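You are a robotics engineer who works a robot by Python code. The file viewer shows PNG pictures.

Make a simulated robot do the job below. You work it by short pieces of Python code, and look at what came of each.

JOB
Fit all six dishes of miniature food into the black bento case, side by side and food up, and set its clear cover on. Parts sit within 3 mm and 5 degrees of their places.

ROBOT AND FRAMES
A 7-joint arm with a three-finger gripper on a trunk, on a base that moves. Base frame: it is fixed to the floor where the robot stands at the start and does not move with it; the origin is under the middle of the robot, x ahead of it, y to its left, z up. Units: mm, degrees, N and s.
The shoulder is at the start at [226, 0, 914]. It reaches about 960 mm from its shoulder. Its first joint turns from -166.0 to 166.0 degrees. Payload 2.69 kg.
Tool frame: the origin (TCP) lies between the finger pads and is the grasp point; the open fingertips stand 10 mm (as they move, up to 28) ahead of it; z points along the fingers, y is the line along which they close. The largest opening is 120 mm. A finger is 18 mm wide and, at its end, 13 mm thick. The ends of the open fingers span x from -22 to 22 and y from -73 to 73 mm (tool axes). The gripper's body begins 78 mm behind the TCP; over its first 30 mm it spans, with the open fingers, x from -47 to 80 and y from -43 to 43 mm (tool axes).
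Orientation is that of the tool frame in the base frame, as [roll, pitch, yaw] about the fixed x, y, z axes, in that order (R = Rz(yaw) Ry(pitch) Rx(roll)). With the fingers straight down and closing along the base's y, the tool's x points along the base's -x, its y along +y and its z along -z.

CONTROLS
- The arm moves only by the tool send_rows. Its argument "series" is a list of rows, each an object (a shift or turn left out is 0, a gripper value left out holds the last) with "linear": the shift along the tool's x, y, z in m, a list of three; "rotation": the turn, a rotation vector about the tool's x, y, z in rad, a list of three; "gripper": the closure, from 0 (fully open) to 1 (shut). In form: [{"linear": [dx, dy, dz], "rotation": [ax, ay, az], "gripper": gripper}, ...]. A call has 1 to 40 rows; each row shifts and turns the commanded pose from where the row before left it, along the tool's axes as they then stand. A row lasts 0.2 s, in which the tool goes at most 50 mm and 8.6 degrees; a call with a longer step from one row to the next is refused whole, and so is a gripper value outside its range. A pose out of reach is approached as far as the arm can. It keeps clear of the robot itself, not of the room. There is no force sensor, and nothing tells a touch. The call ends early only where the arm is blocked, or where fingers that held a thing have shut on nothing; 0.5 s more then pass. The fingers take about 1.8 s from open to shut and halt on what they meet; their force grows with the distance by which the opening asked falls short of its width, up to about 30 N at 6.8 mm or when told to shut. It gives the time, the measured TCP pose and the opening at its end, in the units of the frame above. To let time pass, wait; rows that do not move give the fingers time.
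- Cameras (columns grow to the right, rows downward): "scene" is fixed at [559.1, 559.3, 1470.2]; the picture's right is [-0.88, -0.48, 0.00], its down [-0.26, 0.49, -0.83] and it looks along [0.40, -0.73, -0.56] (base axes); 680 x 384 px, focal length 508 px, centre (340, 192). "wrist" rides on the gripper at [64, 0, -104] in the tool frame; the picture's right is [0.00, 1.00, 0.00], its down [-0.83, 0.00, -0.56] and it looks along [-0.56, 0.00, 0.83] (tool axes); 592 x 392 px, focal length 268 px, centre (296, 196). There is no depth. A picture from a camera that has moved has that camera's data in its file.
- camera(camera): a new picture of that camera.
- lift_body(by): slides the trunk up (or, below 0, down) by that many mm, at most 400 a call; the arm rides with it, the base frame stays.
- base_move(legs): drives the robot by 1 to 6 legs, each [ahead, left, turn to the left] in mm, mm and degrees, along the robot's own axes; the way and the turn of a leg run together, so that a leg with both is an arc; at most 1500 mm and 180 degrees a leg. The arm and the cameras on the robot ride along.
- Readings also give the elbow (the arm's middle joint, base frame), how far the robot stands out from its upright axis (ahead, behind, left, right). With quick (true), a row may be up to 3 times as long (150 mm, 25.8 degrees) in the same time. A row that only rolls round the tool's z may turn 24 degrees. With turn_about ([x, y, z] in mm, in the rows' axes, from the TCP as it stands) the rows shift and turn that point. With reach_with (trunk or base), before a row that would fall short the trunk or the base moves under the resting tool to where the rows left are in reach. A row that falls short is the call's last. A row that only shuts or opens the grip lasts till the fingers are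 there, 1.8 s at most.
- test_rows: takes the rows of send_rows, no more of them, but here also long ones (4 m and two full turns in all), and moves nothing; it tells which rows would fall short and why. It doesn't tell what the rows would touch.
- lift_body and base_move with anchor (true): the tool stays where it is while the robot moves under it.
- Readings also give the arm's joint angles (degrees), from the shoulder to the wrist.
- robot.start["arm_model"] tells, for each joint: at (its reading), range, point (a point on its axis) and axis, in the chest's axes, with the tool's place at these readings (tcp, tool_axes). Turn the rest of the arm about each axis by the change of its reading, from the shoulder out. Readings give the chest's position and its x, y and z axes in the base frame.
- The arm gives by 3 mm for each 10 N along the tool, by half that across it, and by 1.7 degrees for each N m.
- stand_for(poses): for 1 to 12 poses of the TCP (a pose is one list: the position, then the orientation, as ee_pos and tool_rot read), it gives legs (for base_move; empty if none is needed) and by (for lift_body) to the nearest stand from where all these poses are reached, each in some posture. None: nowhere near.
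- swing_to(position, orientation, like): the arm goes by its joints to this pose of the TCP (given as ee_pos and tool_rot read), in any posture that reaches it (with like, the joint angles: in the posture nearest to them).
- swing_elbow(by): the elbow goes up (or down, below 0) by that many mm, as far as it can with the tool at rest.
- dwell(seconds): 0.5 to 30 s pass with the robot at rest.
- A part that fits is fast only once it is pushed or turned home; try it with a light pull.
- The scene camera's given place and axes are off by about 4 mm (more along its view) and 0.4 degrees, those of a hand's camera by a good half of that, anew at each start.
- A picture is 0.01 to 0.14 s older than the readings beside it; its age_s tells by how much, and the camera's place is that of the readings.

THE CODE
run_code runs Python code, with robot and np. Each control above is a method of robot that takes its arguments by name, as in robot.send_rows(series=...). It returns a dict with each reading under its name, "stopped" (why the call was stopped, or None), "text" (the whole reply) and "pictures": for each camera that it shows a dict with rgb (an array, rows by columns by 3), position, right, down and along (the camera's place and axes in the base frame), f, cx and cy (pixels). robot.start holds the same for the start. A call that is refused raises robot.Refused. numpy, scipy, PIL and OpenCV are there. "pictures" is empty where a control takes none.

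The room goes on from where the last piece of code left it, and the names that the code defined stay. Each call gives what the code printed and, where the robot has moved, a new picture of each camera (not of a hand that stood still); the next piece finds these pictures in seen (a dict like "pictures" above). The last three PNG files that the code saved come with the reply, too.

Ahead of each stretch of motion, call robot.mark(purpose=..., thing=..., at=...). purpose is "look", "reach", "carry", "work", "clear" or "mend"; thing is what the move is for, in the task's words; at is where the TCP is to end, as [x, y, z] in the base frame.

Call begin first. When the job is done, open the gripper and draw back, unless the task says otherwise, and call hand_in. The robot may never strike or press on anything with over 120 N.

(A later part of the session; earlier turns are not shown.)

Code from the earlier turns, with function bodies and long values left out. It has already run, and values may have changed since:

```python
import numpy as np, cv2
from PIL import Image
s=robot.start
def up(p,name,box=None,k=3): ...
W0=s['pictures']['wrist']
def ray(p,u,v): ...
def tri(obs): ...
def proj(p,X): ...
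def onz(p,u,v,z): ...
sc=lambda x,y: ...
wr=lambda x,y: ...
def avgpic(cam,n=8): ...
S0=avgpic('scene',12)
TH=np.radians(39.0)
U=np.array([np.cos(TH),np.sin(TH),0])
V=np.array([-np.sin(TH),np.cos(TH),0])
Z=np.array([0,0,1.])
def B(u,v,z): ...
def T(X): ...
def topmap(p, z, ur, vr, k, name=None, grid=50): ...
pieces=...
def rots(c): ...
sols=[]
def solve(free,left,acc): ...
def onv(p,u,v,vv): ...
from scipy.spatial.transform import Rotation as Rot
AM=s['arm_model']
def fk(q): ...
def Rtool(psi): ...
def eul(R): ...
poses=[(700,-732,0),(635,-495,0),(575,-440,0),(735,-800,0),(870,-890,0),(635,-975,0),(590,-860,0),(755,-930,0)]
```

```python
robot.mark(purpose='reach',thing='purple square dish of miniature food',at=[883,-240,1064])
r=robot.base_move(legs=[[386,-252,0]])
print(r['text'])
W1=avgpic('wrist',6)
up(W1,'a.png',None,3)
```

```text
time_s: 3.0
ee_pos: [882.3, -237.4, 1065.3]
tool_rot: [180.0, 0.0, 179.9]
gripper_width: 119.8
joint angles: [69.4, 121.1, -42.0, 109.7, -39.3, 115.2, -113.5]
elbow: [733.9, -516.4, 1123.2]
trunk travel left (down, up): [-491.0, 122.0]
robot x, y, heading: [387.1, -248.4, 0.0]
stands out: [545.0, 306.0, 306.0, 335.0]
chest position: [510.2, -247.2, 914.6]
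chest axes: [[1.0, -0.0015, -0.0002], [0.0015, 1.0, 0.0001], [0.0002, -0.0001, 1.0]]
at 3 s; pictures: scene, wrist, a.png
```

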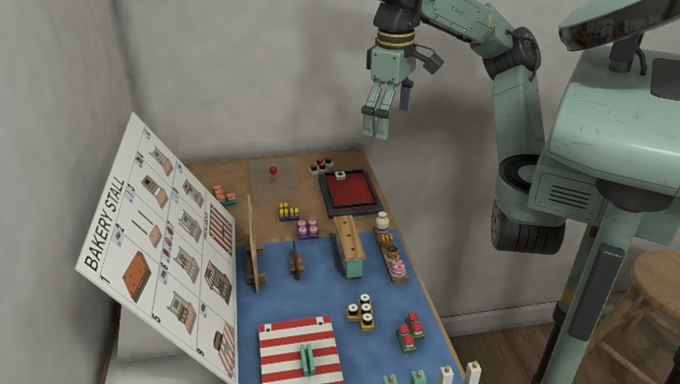

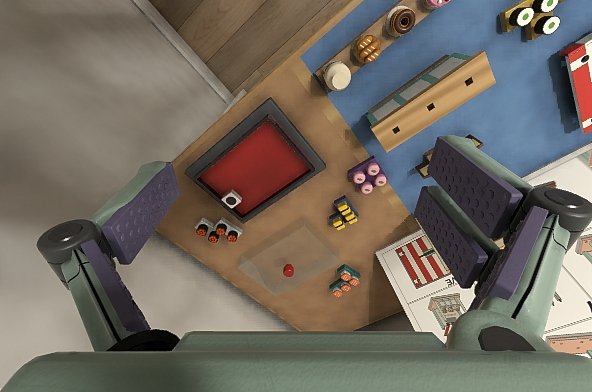

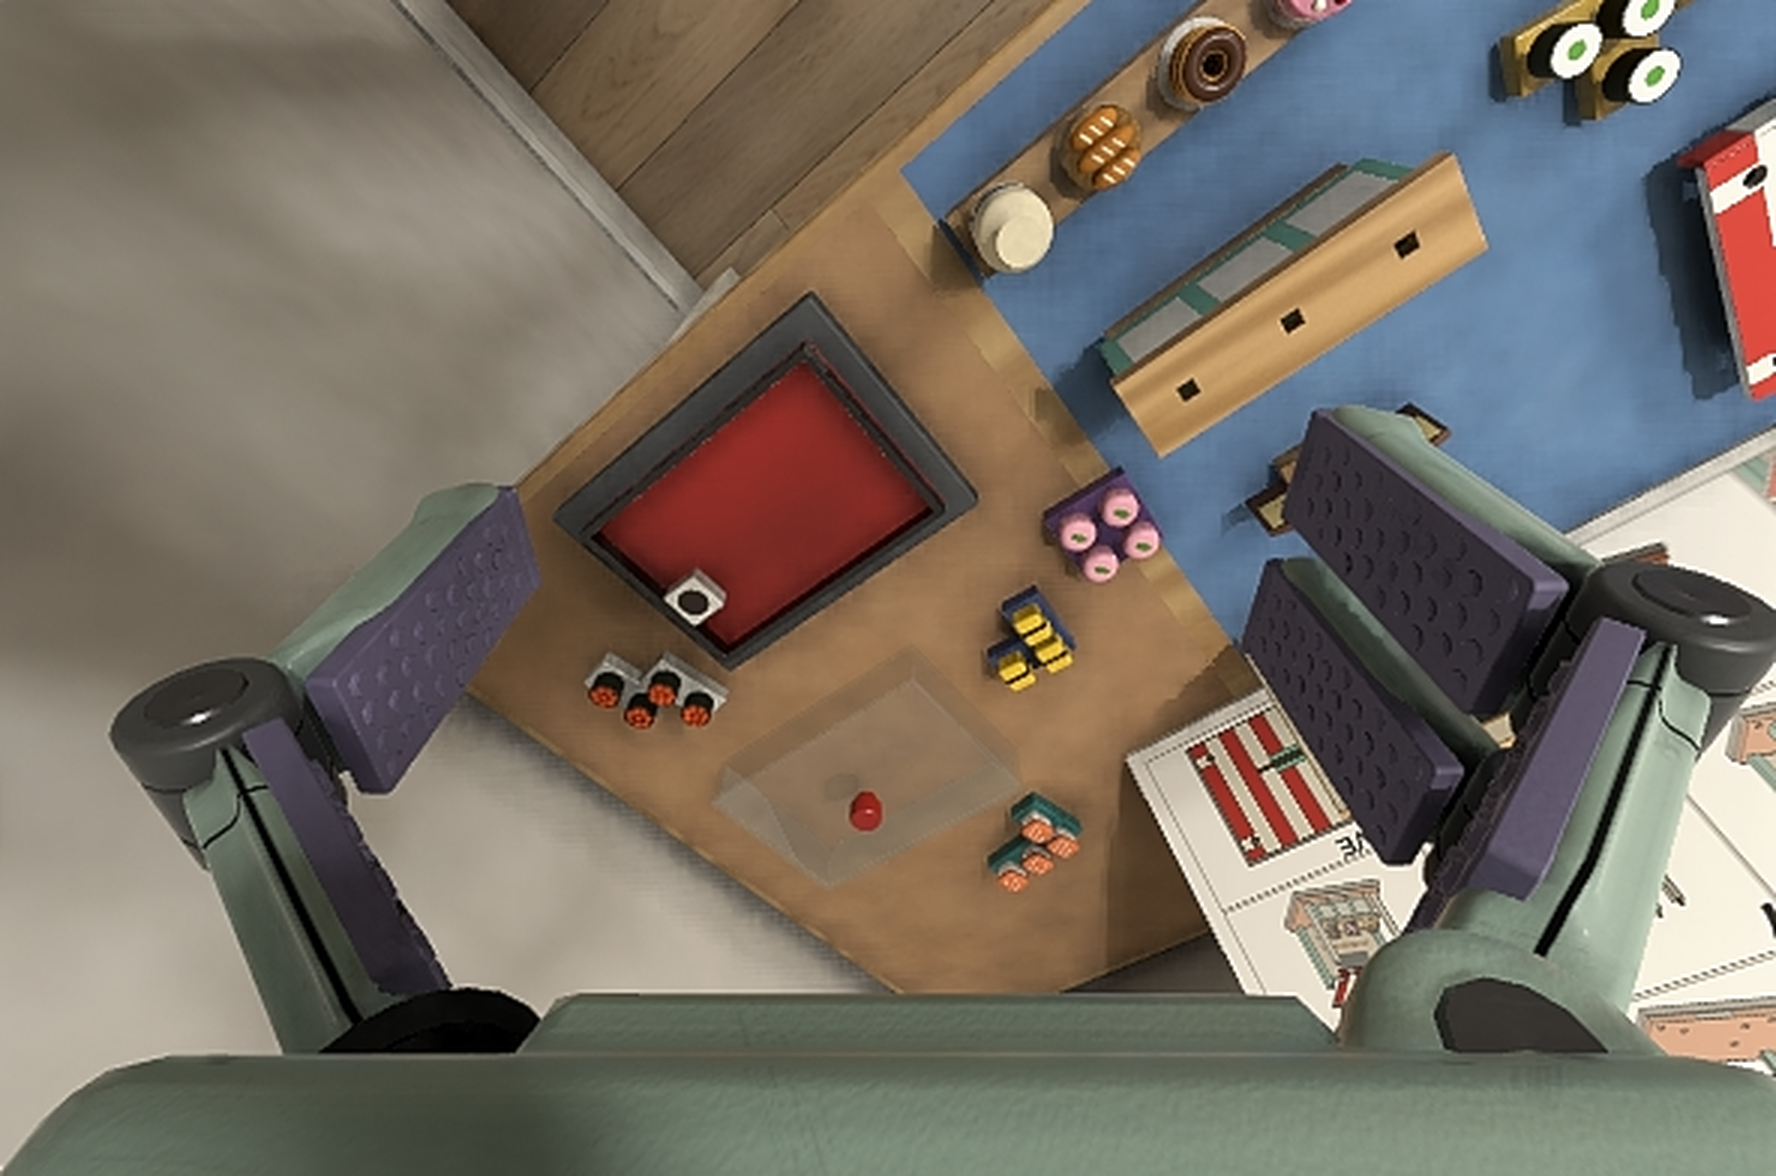

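```python
w1=lambda x,y:(W1,x/3,y/3)
def tt(obs,name=''):
    X,e=tri(obs);print(name,T(X),np.round(np.abs(e).max(),1));return X
for n,a,b in [('O',(667,493),(1121,511)),('O',(662,458),(1078,536)),('O',(614,496),(1143,546)),('O',(608,462),(1101,568)),
 ('S',(742,144),(604,694)),('S',(699,150),(639,715)),('S',(711,171),(662,692)),('S',(667,178),(696,713)),
 ('soy',(801,219),(693,601)),('knob',(466,192),(866,815)),('L',(256,324),(1038,831)),('L',(204,333),(1063,847)),('L',(186,285),(1014,882)),
 ('cnt',(823,462),(1189,390)),('cnt',(843,527),(1293,321)),('cnt',(865,595),(1407,245)),('T',(925,835),(1576,50)),('T',(866,888),(1655,76)),('V',(517,403),(1056,659)),('V',(571,399),(1034,627)),('V',(517,372),(1018,678))]:
    tt([sc(*a),w1(*b)],n)
tt([wr(858,815),w1(1576,50)]);tt([wr(909,824),w1(1655,76)]);tt([wr(759,932),w1(1407,245)])
up(W1,'a.png',(175,85,335,255),9)
up(W1,'b.png',(300,145,420,305),10)
up(seen['scene'],'c.png',(330,0,480,150),8)
```

```text
O [ 690.95 -727.19  838.59] 0.7
O [ 689.69 -749.68  839.36] 0.6
O [ 712.71 -728.1   839.87] 1.0
O [ 711.85 -750.35  839.81] 0.5
S [  614.49 -1001.21   838.37] 0.8
S [ 636.49 -997.61  839.13] 0.7
S [ 633.57 -975.98  838.86] 0.4
S [ 655.64 -972.65  839.15] 0.3
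soy [ 600.35 -915.35  844.38] 0.5
knob [ 754.1  -931.92  866.28] 0.3
L [ 852.96 -877.75  841.39] 0.5
L [ 875.36 -873.86  841.71] 0.3
L [ 884.14 -916.24  841.71] 0.8
cnt [ 635.73 -679.13  881.96] 0.4
cnt [ 635.97 -639.08  881.64] 0.4
cnt [ 635.9  -599.35  881.77] 0.4
T [ 631.11 -519.23  841.  ] 0.4
T [ 655.99 -499.71  840.6 ] 0.7
V [ 744.92 -796.91  841.23] 0.6
V [ 721.61 -795.2   840.7 ] 0.0
V [ 742.88 -819.24  841.67] 0.6
 [ 631.85 -519.16  841.15] 0.4
 [ 656.97 -499.91  841.34] 0.6
 [ 636.91 -599.34  882.91] 1.0
at 3 s; pictures: a.png, b.png, c.png
```

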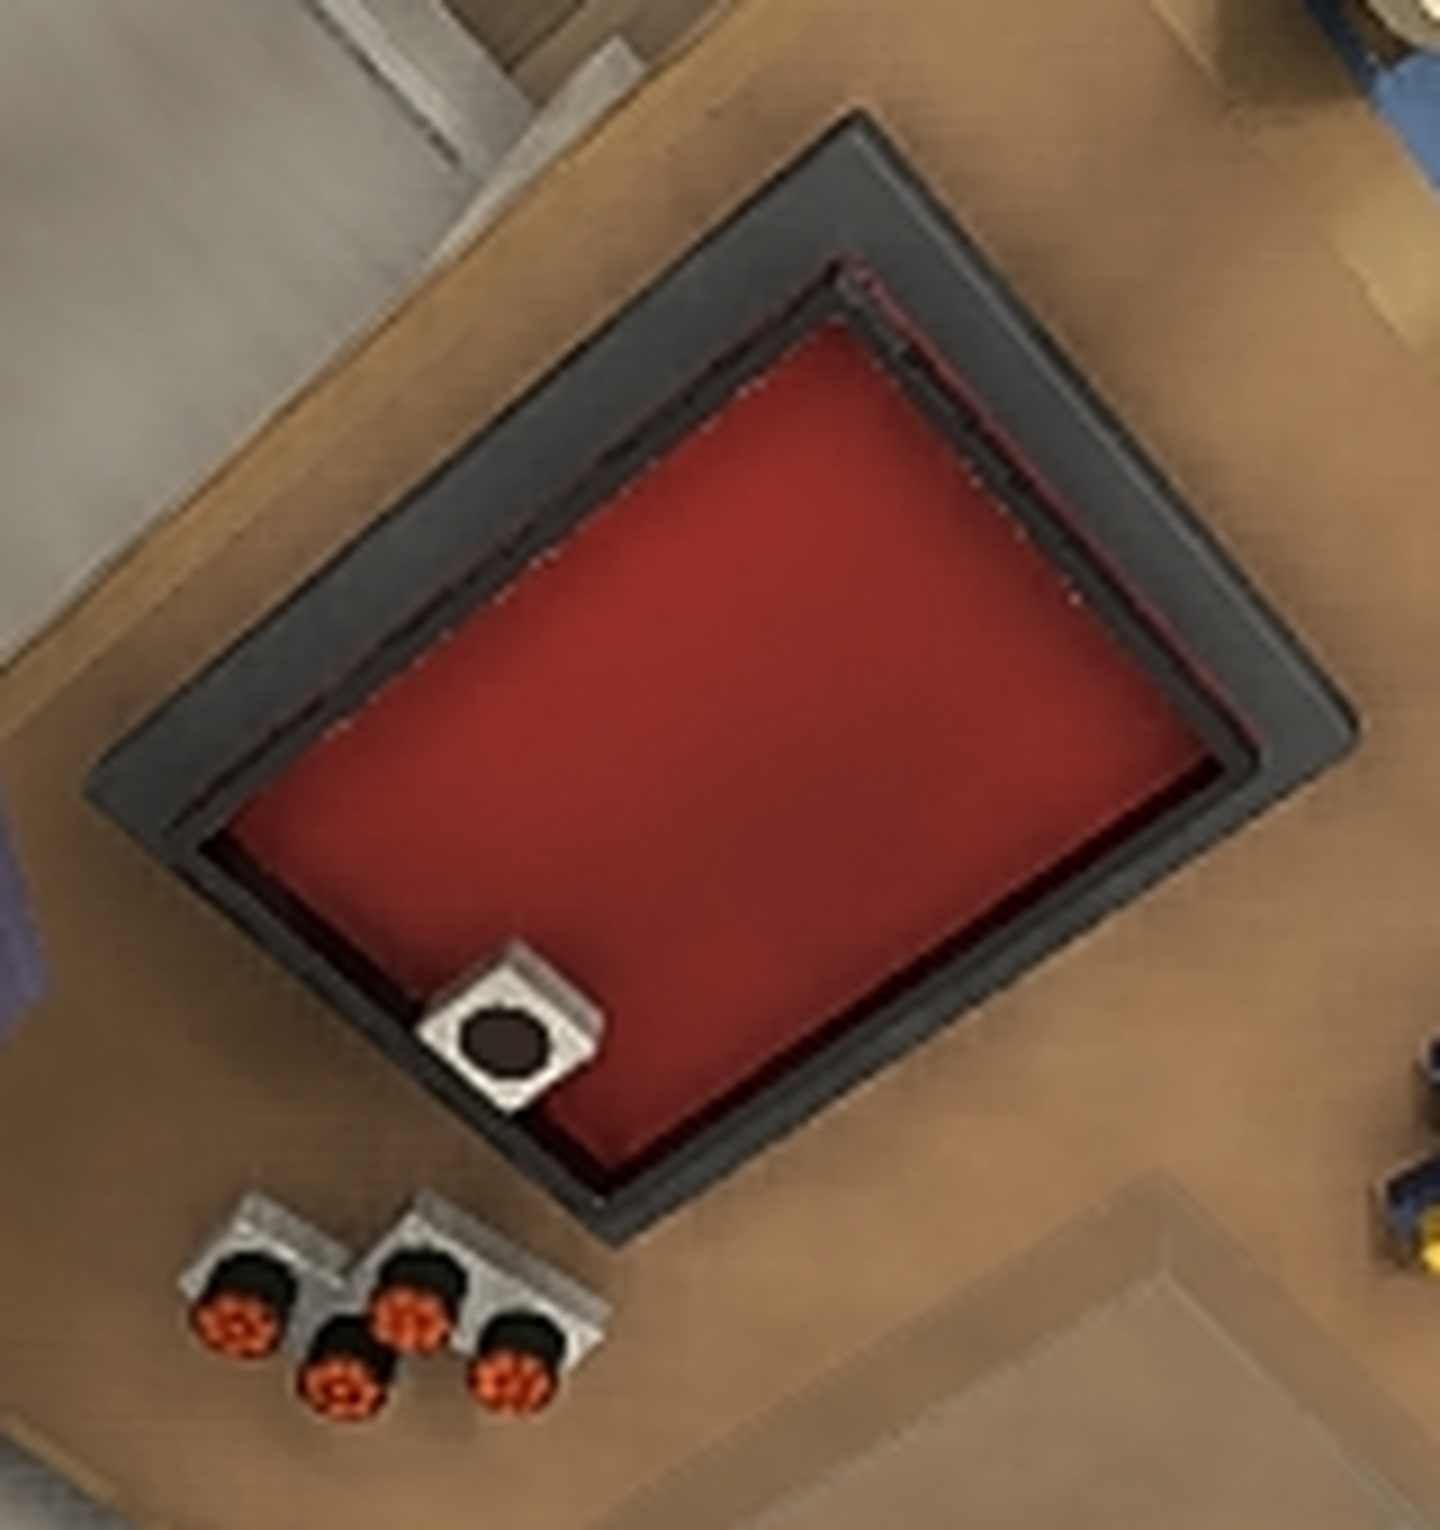

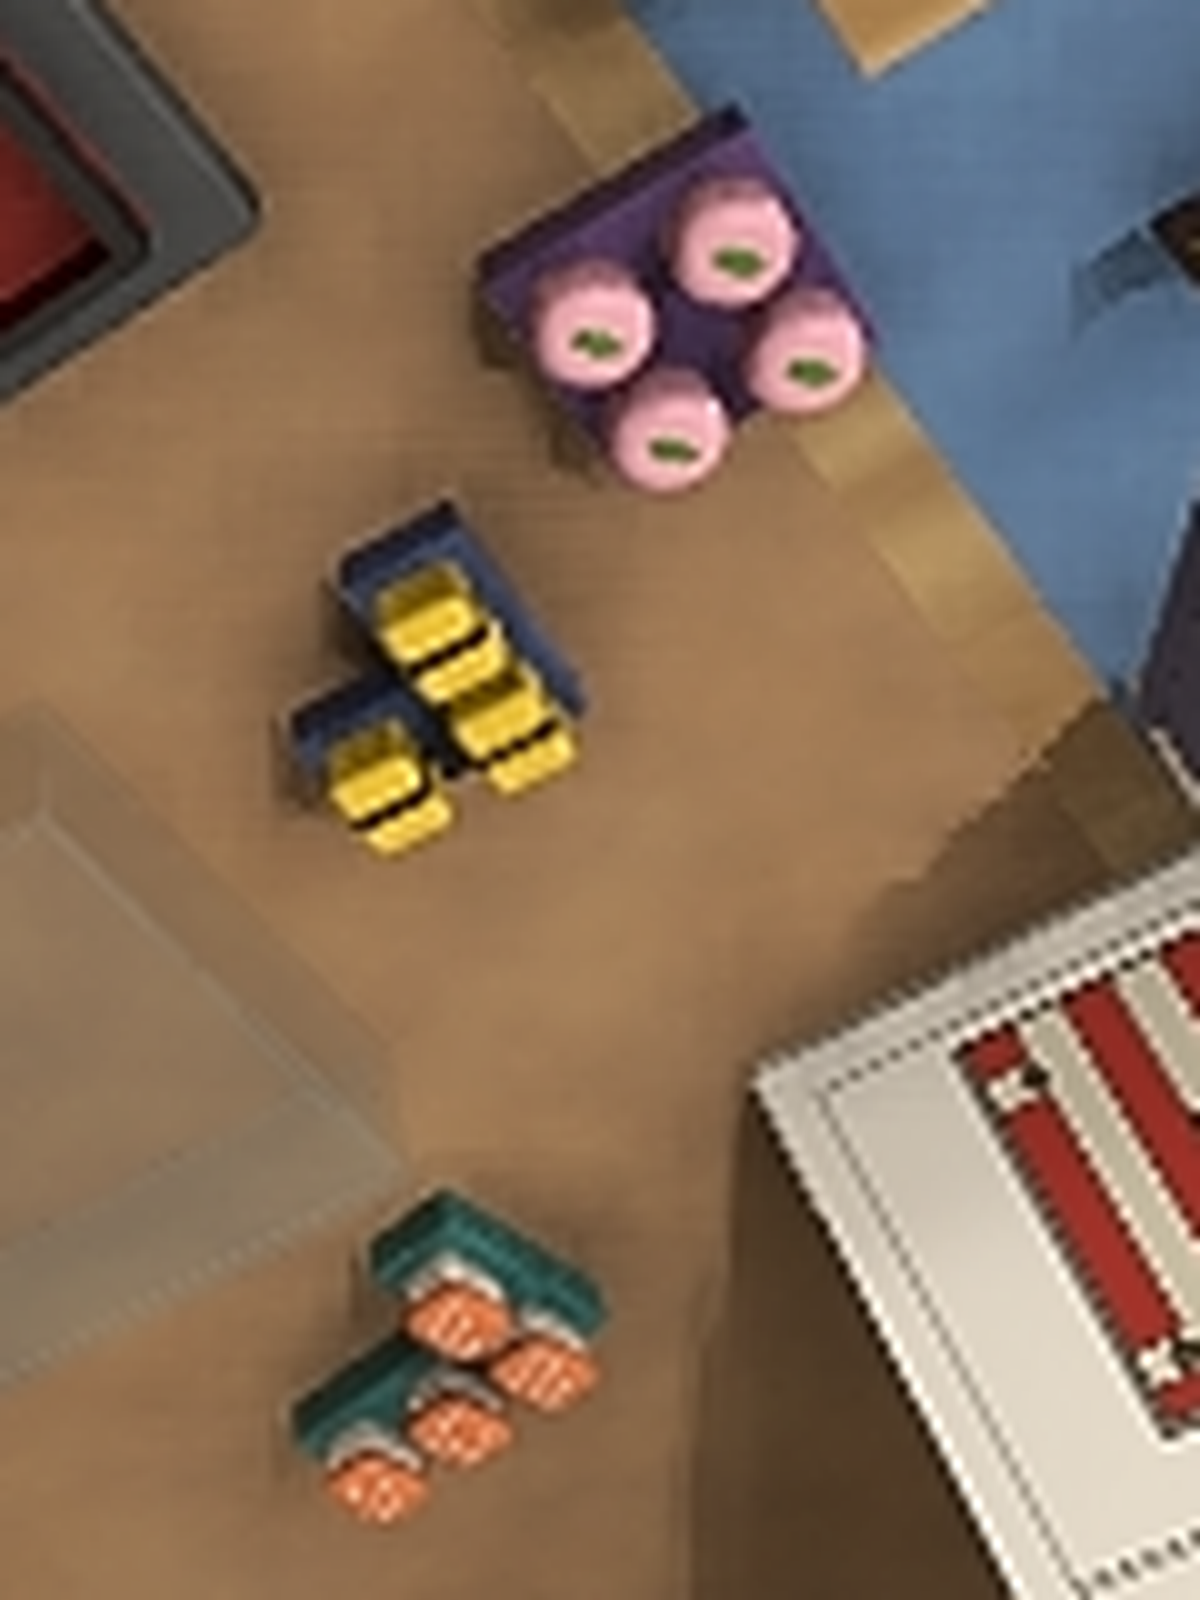

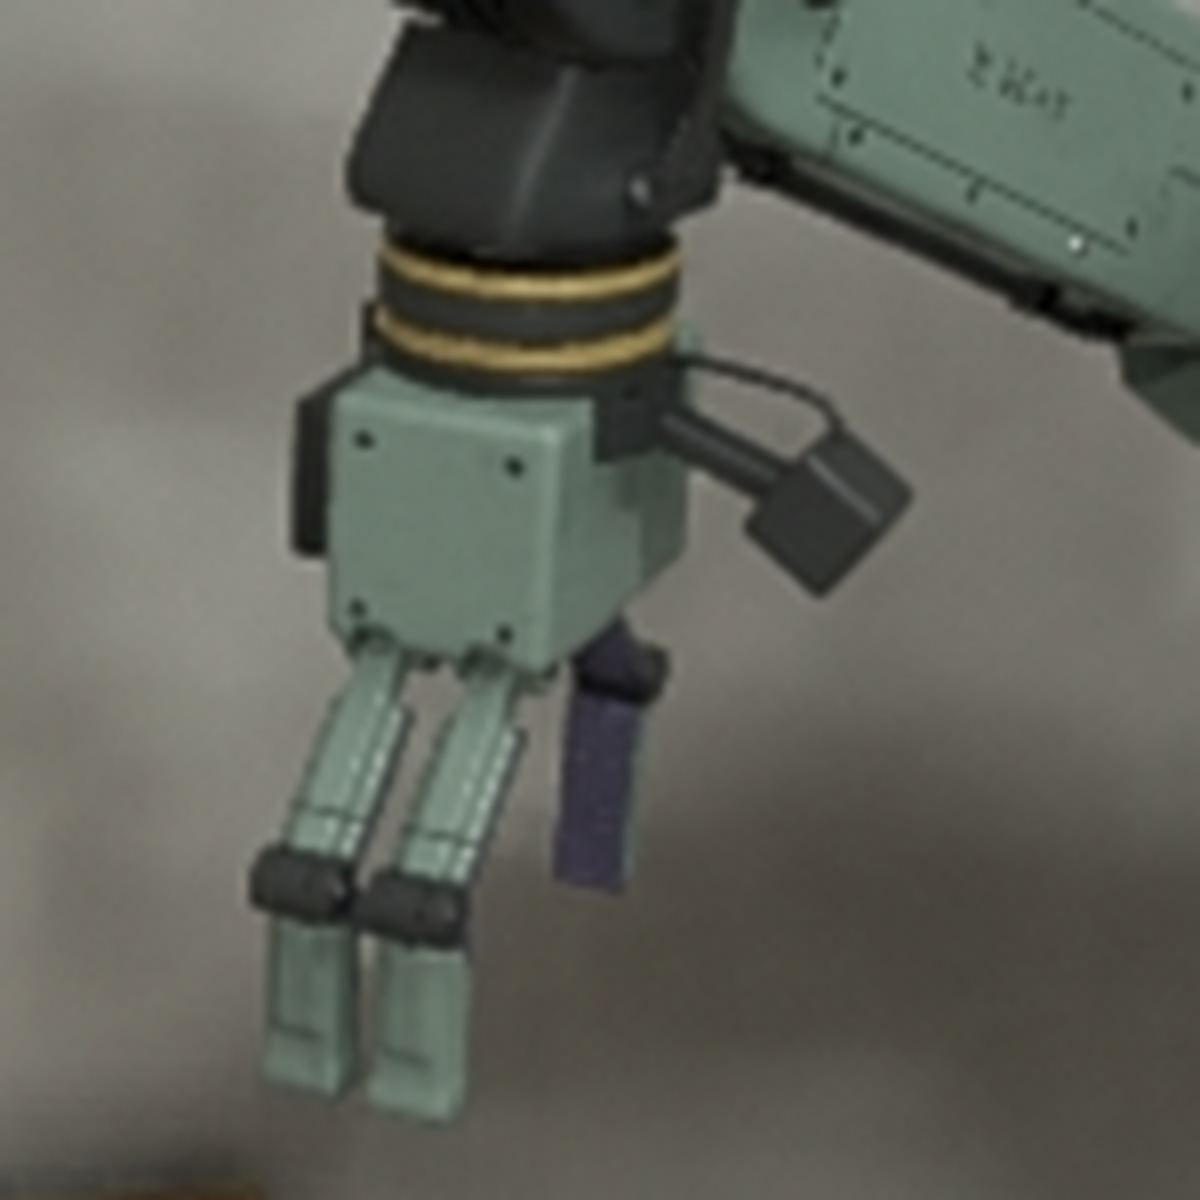

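```python
def Rof(r): return Rot.from_euler('xyz',r['tool_rot'],degrees=True).as_matrix()
def psiof(R):
    h=np.degrees(np.arctan2(-R[1,0],-R[0,0]))-39
    return h
LOG=[]
class St: pass
st=St()
def show(r):
    R=Rof(r)
    print('t',r['time_s'],'tcp',T(r['ee_pos']),'psi %.2f'%psiof(R),'tilt',np.degrees(T(R[:,2])[:2]),'w',r['gripper_width'],'| cmd',T(st.p),'%.2f'%st.psi,'| stop',r['stopped'])
    print('   q',r['joint angles'],'elbow',T(r['elbow']),'trunk',r['trunk travel left (down, up)'])
def plan(wps,speed=170,wspeed=55,blend=25,acc=500):
    # wps: list of (u,v,z,psi,grip or None)
    P=[np.r_[T(st.p),st.psi,st.g]]
    for w in wps:
        w=list(w)+[None]*(5-len(w))
        P.append(np.array([P[-1][i] if w[i] is None else w[i] for i in range(5)],float))
    P=np.array(P)
    ln=lambda a,b:max(np.linalg.norm((b-a)[:3]),abs(b[3]-a[3])*speed/wspeed,1e-6)
    pts=[P[0]]
    for i in range(1,len(P)-1):
        l0=np.linalg.norm((P[i]-P[i-1])[:3])+1e-6;l1=np.linalg.norm((P[i+1]-P[i])[:3])+1e-6
        a=P[i]+(P[i-1]-P[i])*min(blend/l0,.45);b=P[i]+(P[i+1]-P[i])*min(blend/l1,.45)
        for t in np.linspace(0,1,12): pts.append((1-t)**2*a+2*t*(1-t)*P[i]+t*t*b)
    pts.append(P[-1]);pts=np.array(pts)
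    sl=np.r_[0,np.cumsum([ln(a,b) for a,b in zip(pts[:-1],pts[1:])])];L=sl[-1]
    vm=min(speed,np.sqrt(L*acc));ta=vm/acc;Tt=L/vm+ta
    n=max(1,int(np.ceil(Tt/0.2)));ts=np.linspace(0,Tt,n+1)
    ss=np.where(ts<ta,.5*acc*ts**2,np.where(ts>Tt-ta,L-.5*acc*(Tt-ts)**2,vm*(ts-ta/2)))
    Q=np.stack([np.interp(ss,sl,pts[:,i]) for i in range(5)],1);Q[-1]=P[-1]
    rows=[]
    for a,b in zip(Q[:-1],Q[1:]):
        Ra=Rtool(a[3]);Rb=Rtool(b[3])
        rows.append({'linear':[float(x) for x in Ra.T@(B(*b[:3])-B(*a[:3]))/1000],'rotation':[float(x) for x in Rot.from_matrix(Ra.T@Rb).as_rotvec()],'gripper':float(np.clip(b[4],0,1))})
    return rows,Q
def snap(r,name,n=5):
    p=avgpic('wrist',n);p['r']={k:v for k,v in r.items() if k!='pictures'};p['cmd']=(T(st.p),st.psi,st.g);p['name']=name
    p['scene']=avgpic('scene',3)
    LOG.append(p);return p
def go(wps,name=None,**kw):
    rows,Q=plan(wps,**kw)
    t=robot.test_rows(series=rows)
    if 'every row is in reach' not in t['text']:
        print(t['text']);raise RuntimeError('not in reach')
    r=robot.send_rows(series=rows)
    st.p=B(*Q[-1,:3]);st.psi=Q[-1,3];st.g=Q[-1,4];st.r=r
    show(r)
    if r['stopped']: print(r['text'])
    return snap(r,name)
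W0['r']=s;W1['r']=r
robot.mark(purpose='reach',thing='purple square dish of miniature food',at=[float(x) for x in B(701,-739,858)])
r=robot.lift_body(by=100,anchor=True)
st.p=np.array(r['ee_pos']);st.psi=psiof(Rof(r));st.g=0.
show(r);print(r['text'])
W2=snap(r,'W2')
W3=go([(690,-739,945,-90,0.55)],'W3')
up(W3,'a.png',None,3)
```

```text
t 5.1 tcp [ 537.62 -739.67 1064.9 ] psi -39.10 tilt [0. 0.] w 119.8 | cmd [ 537.62 -739.67 1064.9 ] -39.10 | stop None
   q [71.5, 113.3, -48.3, 125.2, -45.5, 105.8, -110.8] elbow [ 229.23 -886.91 1178.9 ] trunk [-591.0, 22.0]
time_s: 5.1
ee_pos: [883.3, -236.5, 1064.9]
tool_rot: [180.0, 0.0, 179.9]
gripper_width: 119.8
joint angles: [71.5, 113.3, -48.3, 125.2, -45.5, 105.8, -110.8]
elbow: [736.3, -545.0, 1178.9]
trunk travel left (down, up): [-591.0, 22.0]
robot x, y, heading: [387.5, -248.7, 0.0]
stands out: [544.0, 306.0, 306.0, 362.0]
chest position: [510.9, -247.4, 1014.0]
chest axes: [[1.0, -0.0015, 0.0001], [0.0015, 1.0, 0.0], [-0.0001, 0.0, 1.0]]
t 7.1 tcp [ 688.32 -738.05  944.1 ] psi -89.90 tilt [-0.1 -0.2] w 53.8 | cmd [ 690. -739.  945.] -90.00 | stop None
   q [47.5, 110.3, -75.8, 117.0, -65.7, 92.9, -56.5] elbow [ 371.67 -909.48 1151.6 ] trunk [-591.0, 22.0]
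at 7 s; pictures: scene, wrist, a.png
```

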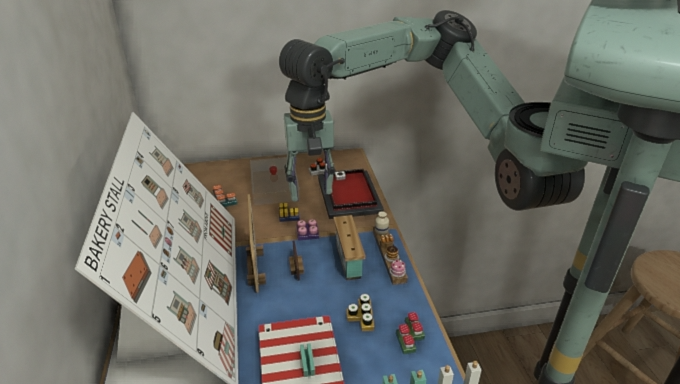

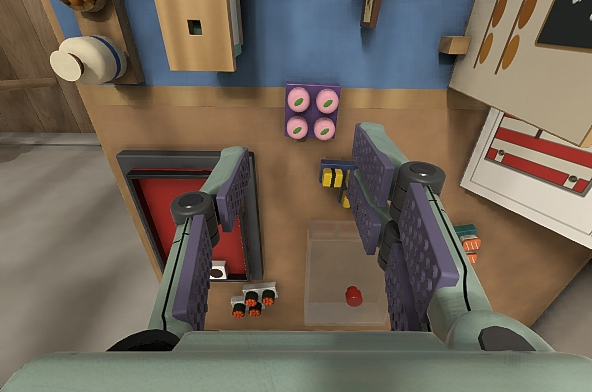

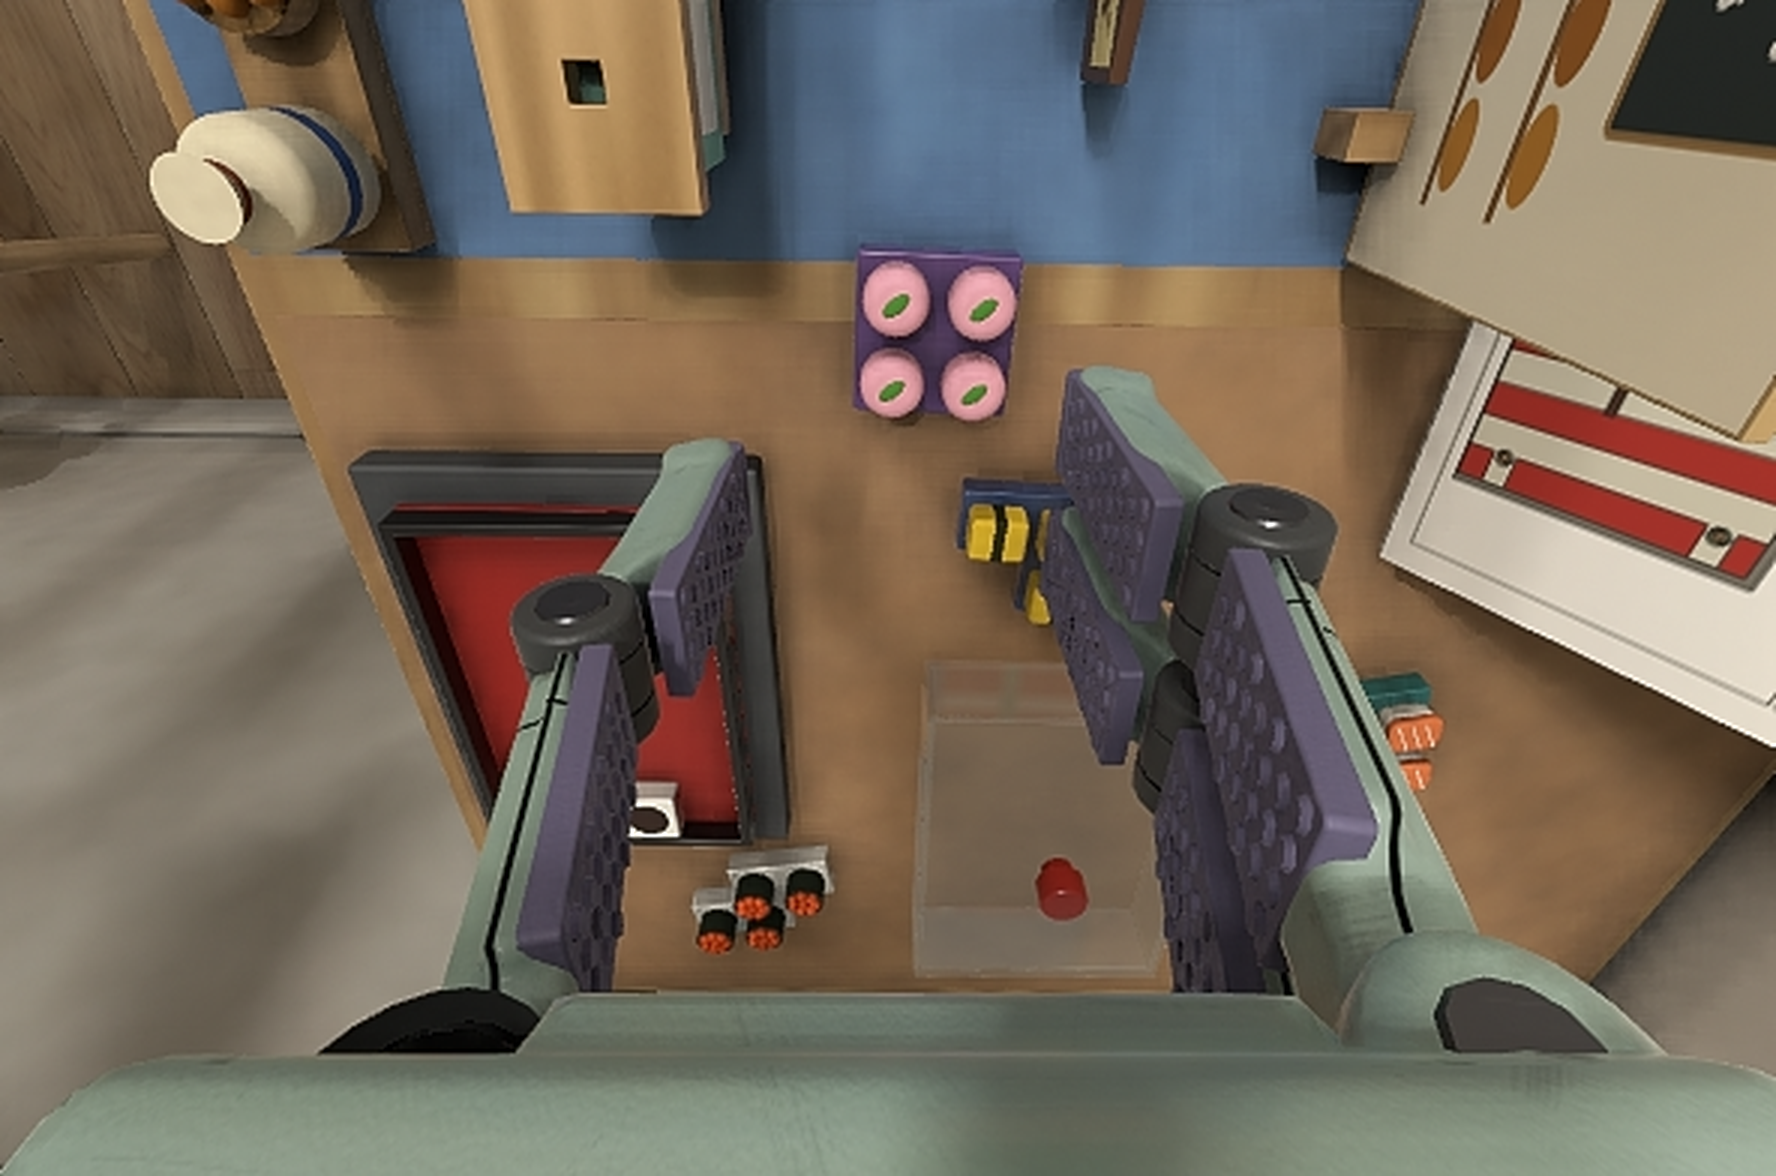

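```python
def camtool(p):
    R=Rof(p['r']);t=np.array(p['r']['ee_pos'])
    return dict(position=R.T@(p['position']-t),right=R.T@p['right'],down=R.T@p['down'],along=R.T@p['along'],f=p['f'],cx=p['cx'],cy=p['cy'])
np.set_printoptions(precision=4)
for p in (W0,W1,W2,W3): print(camtool(p))
np.set_printoptions(precision=2)
CT=camtool(W0)
def overlay(p,cam,polys,name,box,k,col=(0,255,0),gain=1.0):
    im=Image.fromarray(np.clip(np.asarray(p['rgb'])*gain,0,255).astype(np.uint8)).crop(box)
    im=np.array(im.resize((int(im.width*k),int(im.height*k)),Image.BICUBIC))
    for P in polys:
        q=(proj(cam,np.array(P,float))-box[:2])*k-0.5
        if len(q)==1: cv2.circle(im,tuple(int(x) for x in q[0]),3,col,1)
        else: cv2.polylines(im,[np.round(q*16).astype(np.int32)],False,col,1,cv2.LINE_AA,4)
    if name: Image.fromarray(im).save(name)
    return im
def pads(w,z,L=35):
    o=[]
    for x0,x1,y in [(-9,9,-w/2),(4,22,w/2),(-22,-4,w/2)]:
        o.append([(x0,y,z-L),(x0,y,z),(x1,y,z),(x1,y,z-L)])
    return o
a=overlay(W1,CT,pads(119.8,10),None,(90,140,200,280),7,gain=1.4);b=overlay(W1,CT,pads(119.8,10),None,(400,125,540,265),7,gain=1.4)
Image.fromarray(np.hstack([a,b])).save('a.png')
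overlay(W3,CT,pads(53.8,26),'b.png',(200,110,410,260),8,gain=1.4);
```

```text
{'position': array([  63.5,   -1.9, -104.3]), 'right': array([0.006 , 1.    , 0.0004]), 'down': array([-0.8309,  0.0052, -0.5564]), 'along': array([-0.5564,  0.0029,  0.8309]), 'f': 268.2, 'cx': 296.0, 'cy': 196.0}
{'position': array([  64.4985,   -0.9126, -103.2   ]), 'right': array([0.0053, 1.    , 0.0017]), 'down': array([-0.8303,  0.0053, -0.5573]), 'along': array([-0.5573,  0.0016,  0.8303]), 'f': 268.2, 'cx': 296.0, 'cy': 196.0}
{'position': array([  64.7976,   -1.4131, -102.6   ]), 'right': array([ 0.0033,  1.    , -0.0007]), 'down': array([-0.8309,  0.0025, -0.5564]), 'along': array([-0.5564,  0.0025,  0.8309]), 'f': 268.2, 'cx': 296.0, 'cy': 196.0}
{'position': array([  63.5522,    1.2476, -103.4248]), 'right': array([ 0.0022,  1.    , -0.0017]), 'down': array([-0.8315,  0.001 , -0.5552]), 'along': array([-0.5553,  0.0026,  0.8316]), 'f': 268.2, 'cx': 296.0, 'cy': 196.0}
at 7 s; pictures: a.png, b.png
```

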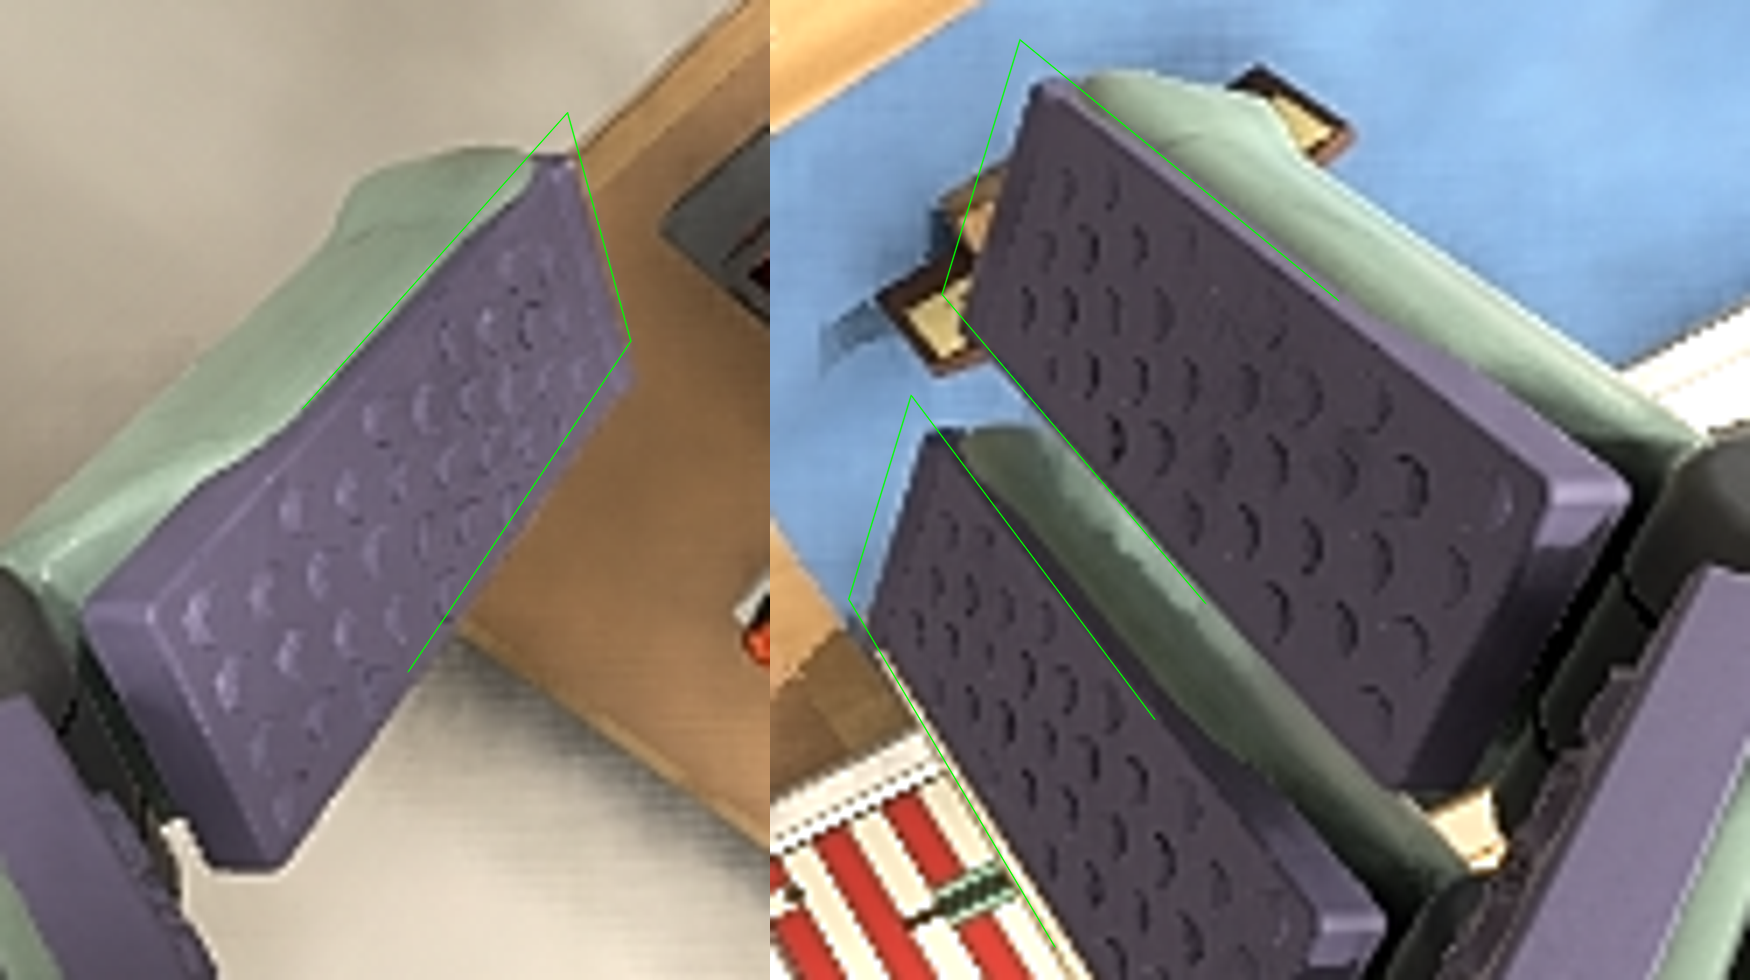

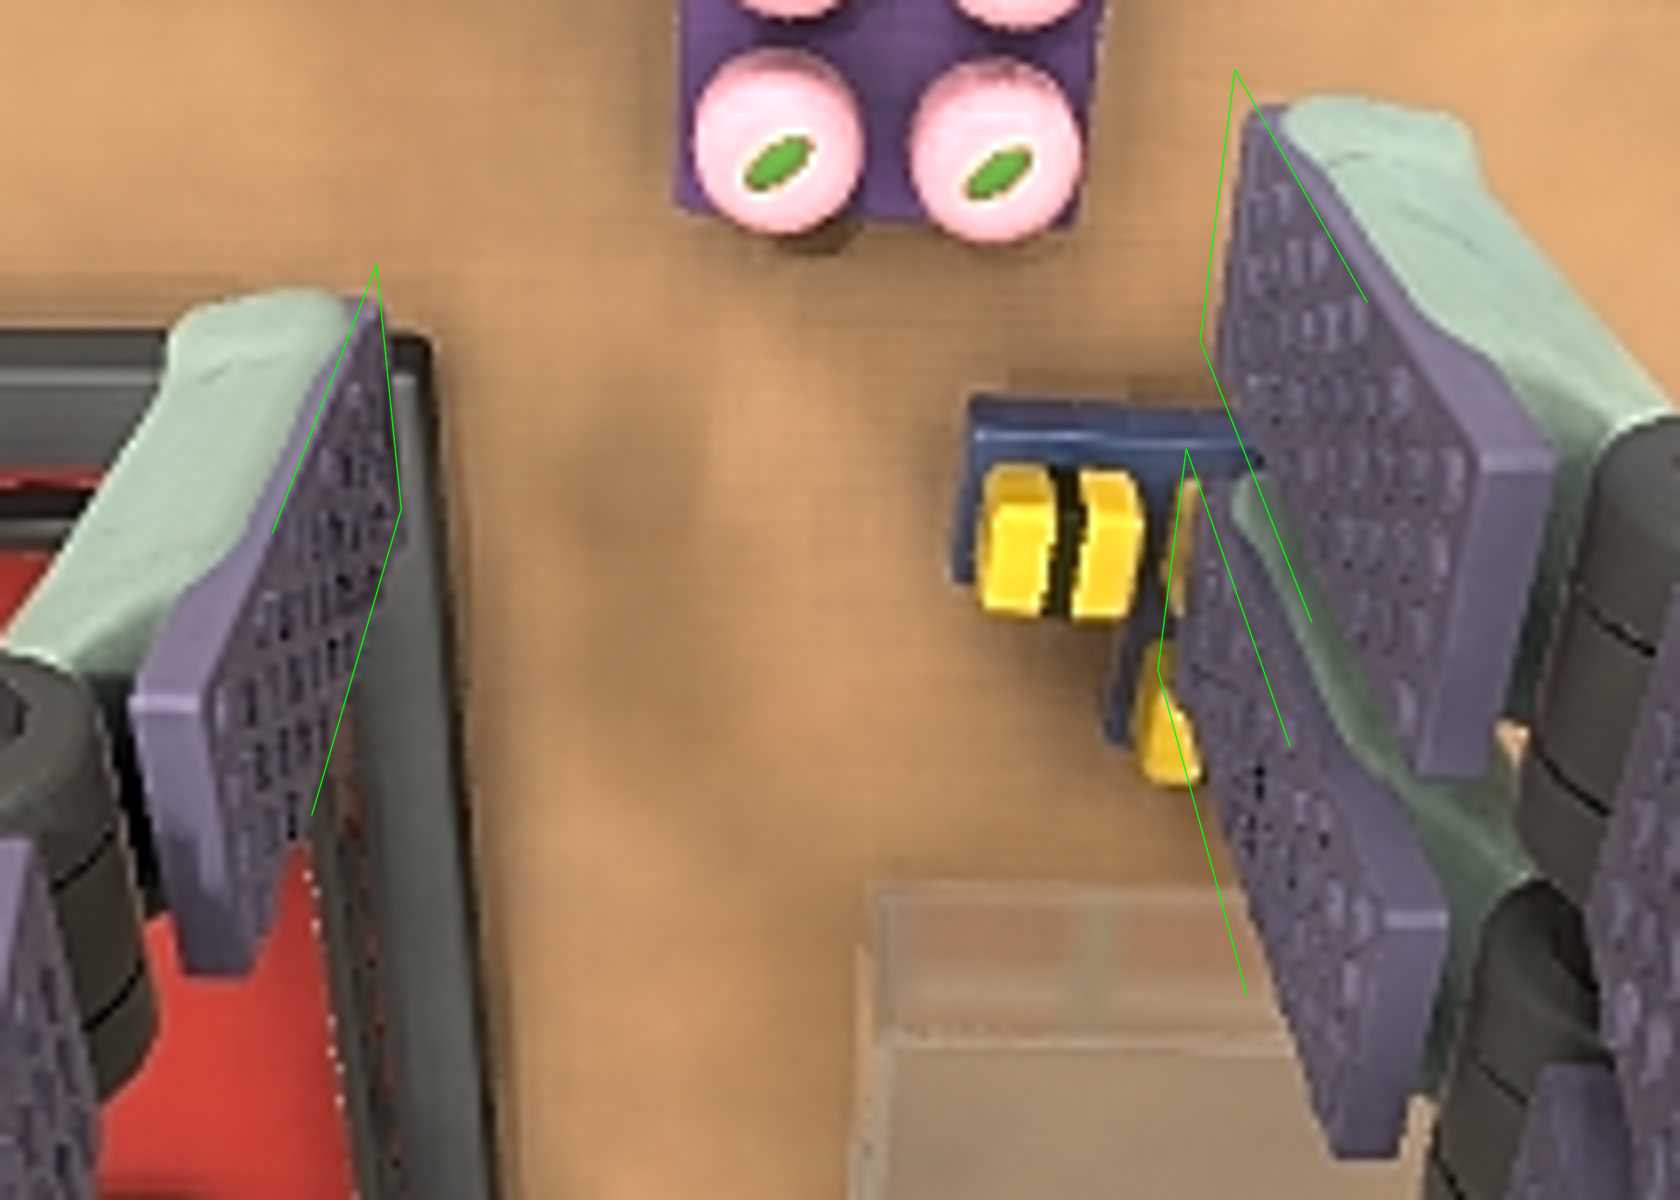

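```python
from scipy.optimize import least_squares
a0=np.arctan2(0.5564,0.8309)
RC0=np.array([[0,1,0],[-np.cos(a0),0,-np.sin(a0)],[-np.sin(a0),0,np.cos(a0)]]).T  # columns right,down,along in tool
def mkcam(R,t,f=268.2,cx=296.,cy=196.): return dict(position=t,right=R[:,0],down=R[:,1],along=R[:,2],f=f,cx=cx,cy=cy)
def he(x): return Rot.from_rotvec(np.radians(x[3:6])).as_matrix()@RC0,np.array([64,0,-104.])+x[:3]
FO=[(119.8,[(171.7,162.4),(180.7,194.6),(437.7,137.1),(427.9,172.9),(422.4,186.4),(413.6,215.7)]),(53.8,[(247.3,147.3),(250.4,176.9),(356.3,123.4),(352.1,156.3),(350.4,169.8),(347.1,196.9)])]
def tips(w,z,h=9,c=13): return np.array([(h,-w/2,z),(-h,-w/2,z),(c+h,w/2,z),(c-h,w/2,z),(-c+h,w/2,z),(-c-h,w/2,z)])
def res(x):
    c=mkcam(*he(x));o=[]
    for (w,px),z in zip(FO,x[6:8]): o+=list(((proj(c,tips(w,z,x[8],x[9]))-px)/0.35).ravel())
    return np.r_[o,x[:3]/2.3,x[3:6]/0.25,(x[6]-10)/.4,(x[8]-9)/.4,(x[8]+x[9]-22)/.4]
f=least_squares(res,np.r_[np.zeros(6),10,26,9,13]);print(f.x,np.sqrt(np.diag(np.linalg.inv(f.jac.T@f.jac))));print(f.fun)
HE=f.x[:6].copy()
for p in (W0,W1,W2,W3): print(T(p['position']),T(p['r']['ee_pos']))
def fkb(r):
    t,R,_=fk(r['joint angles']);C=np.array(r['chest axes']).T
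    return np.array(r['chest position'])+C@t,C@R,t
for p in (W0,W1,W2,W3): print(T(fkb(p['r'])[0]),psiof(fkb(p['r'])[1]),p['r']['chest position'],T(fkb(p['r'])[2]))
up(W3,'a.png',(275,72,350,150),16)
up(W2,'b.png',None,3)
```

```text
[ 1.62 -2.05  2.48  0.16 -0.25 -0.15  9.92 26.8   8.87 12.8 ] [0.44 0.55 0.47 0.18 0.21 0.11 0.39 0.46 0.06 0.07]
[-0.9  -0.39 -0.47 -1.21  2.59 -0.79 -1.62 -0.97  1.39  0.74  0.76 -1.27  2.43  0.72  2.52  1.56 -1.38  0.42 -1.68  1.04 -1.74  0.24 -2.38  0.21
  0.7  -0.89  1.08  0.64 -1.   -0.58 -0.19 -0.31 -0.8 ]
[ 343.81 -264.9  1168.6 ] [ 394.36 -303.39 1064.3 ]
[ 485.65 -699.77 1168.5 ] [ 536.28 -739.74 1065.3 ]
[ 486.44 -699.9  1167.5 ] [ 537.62 -739.67 1064.9 ]
[ 689.64 -674.14 1047.3 ] [ 688.32 -738.05  944.1 ]
[ 394.84 -304.85 1064.75] -39.023431322076696 [127.1, 0.1, 914.0] [ 296.   -224.95  150.75]
[ 536.61 -738.61 1065.27] -39.10937579339566 [510.2, -247.2, 914.6] [ 296.   -224.95  150.75]
[ 537.15 -738.74 1064.09] -39.14808910432451 [510.9, -247.4, 1014.0] [ 296.14 -224.52   50.06]
[ 688.44 -739.26  944.73] -89.95505642047542 [510.7, -249.0, 1015.4] [ 448.58 -223.69  -70.67]
at 7 s; pictures: a.png, b.png
```

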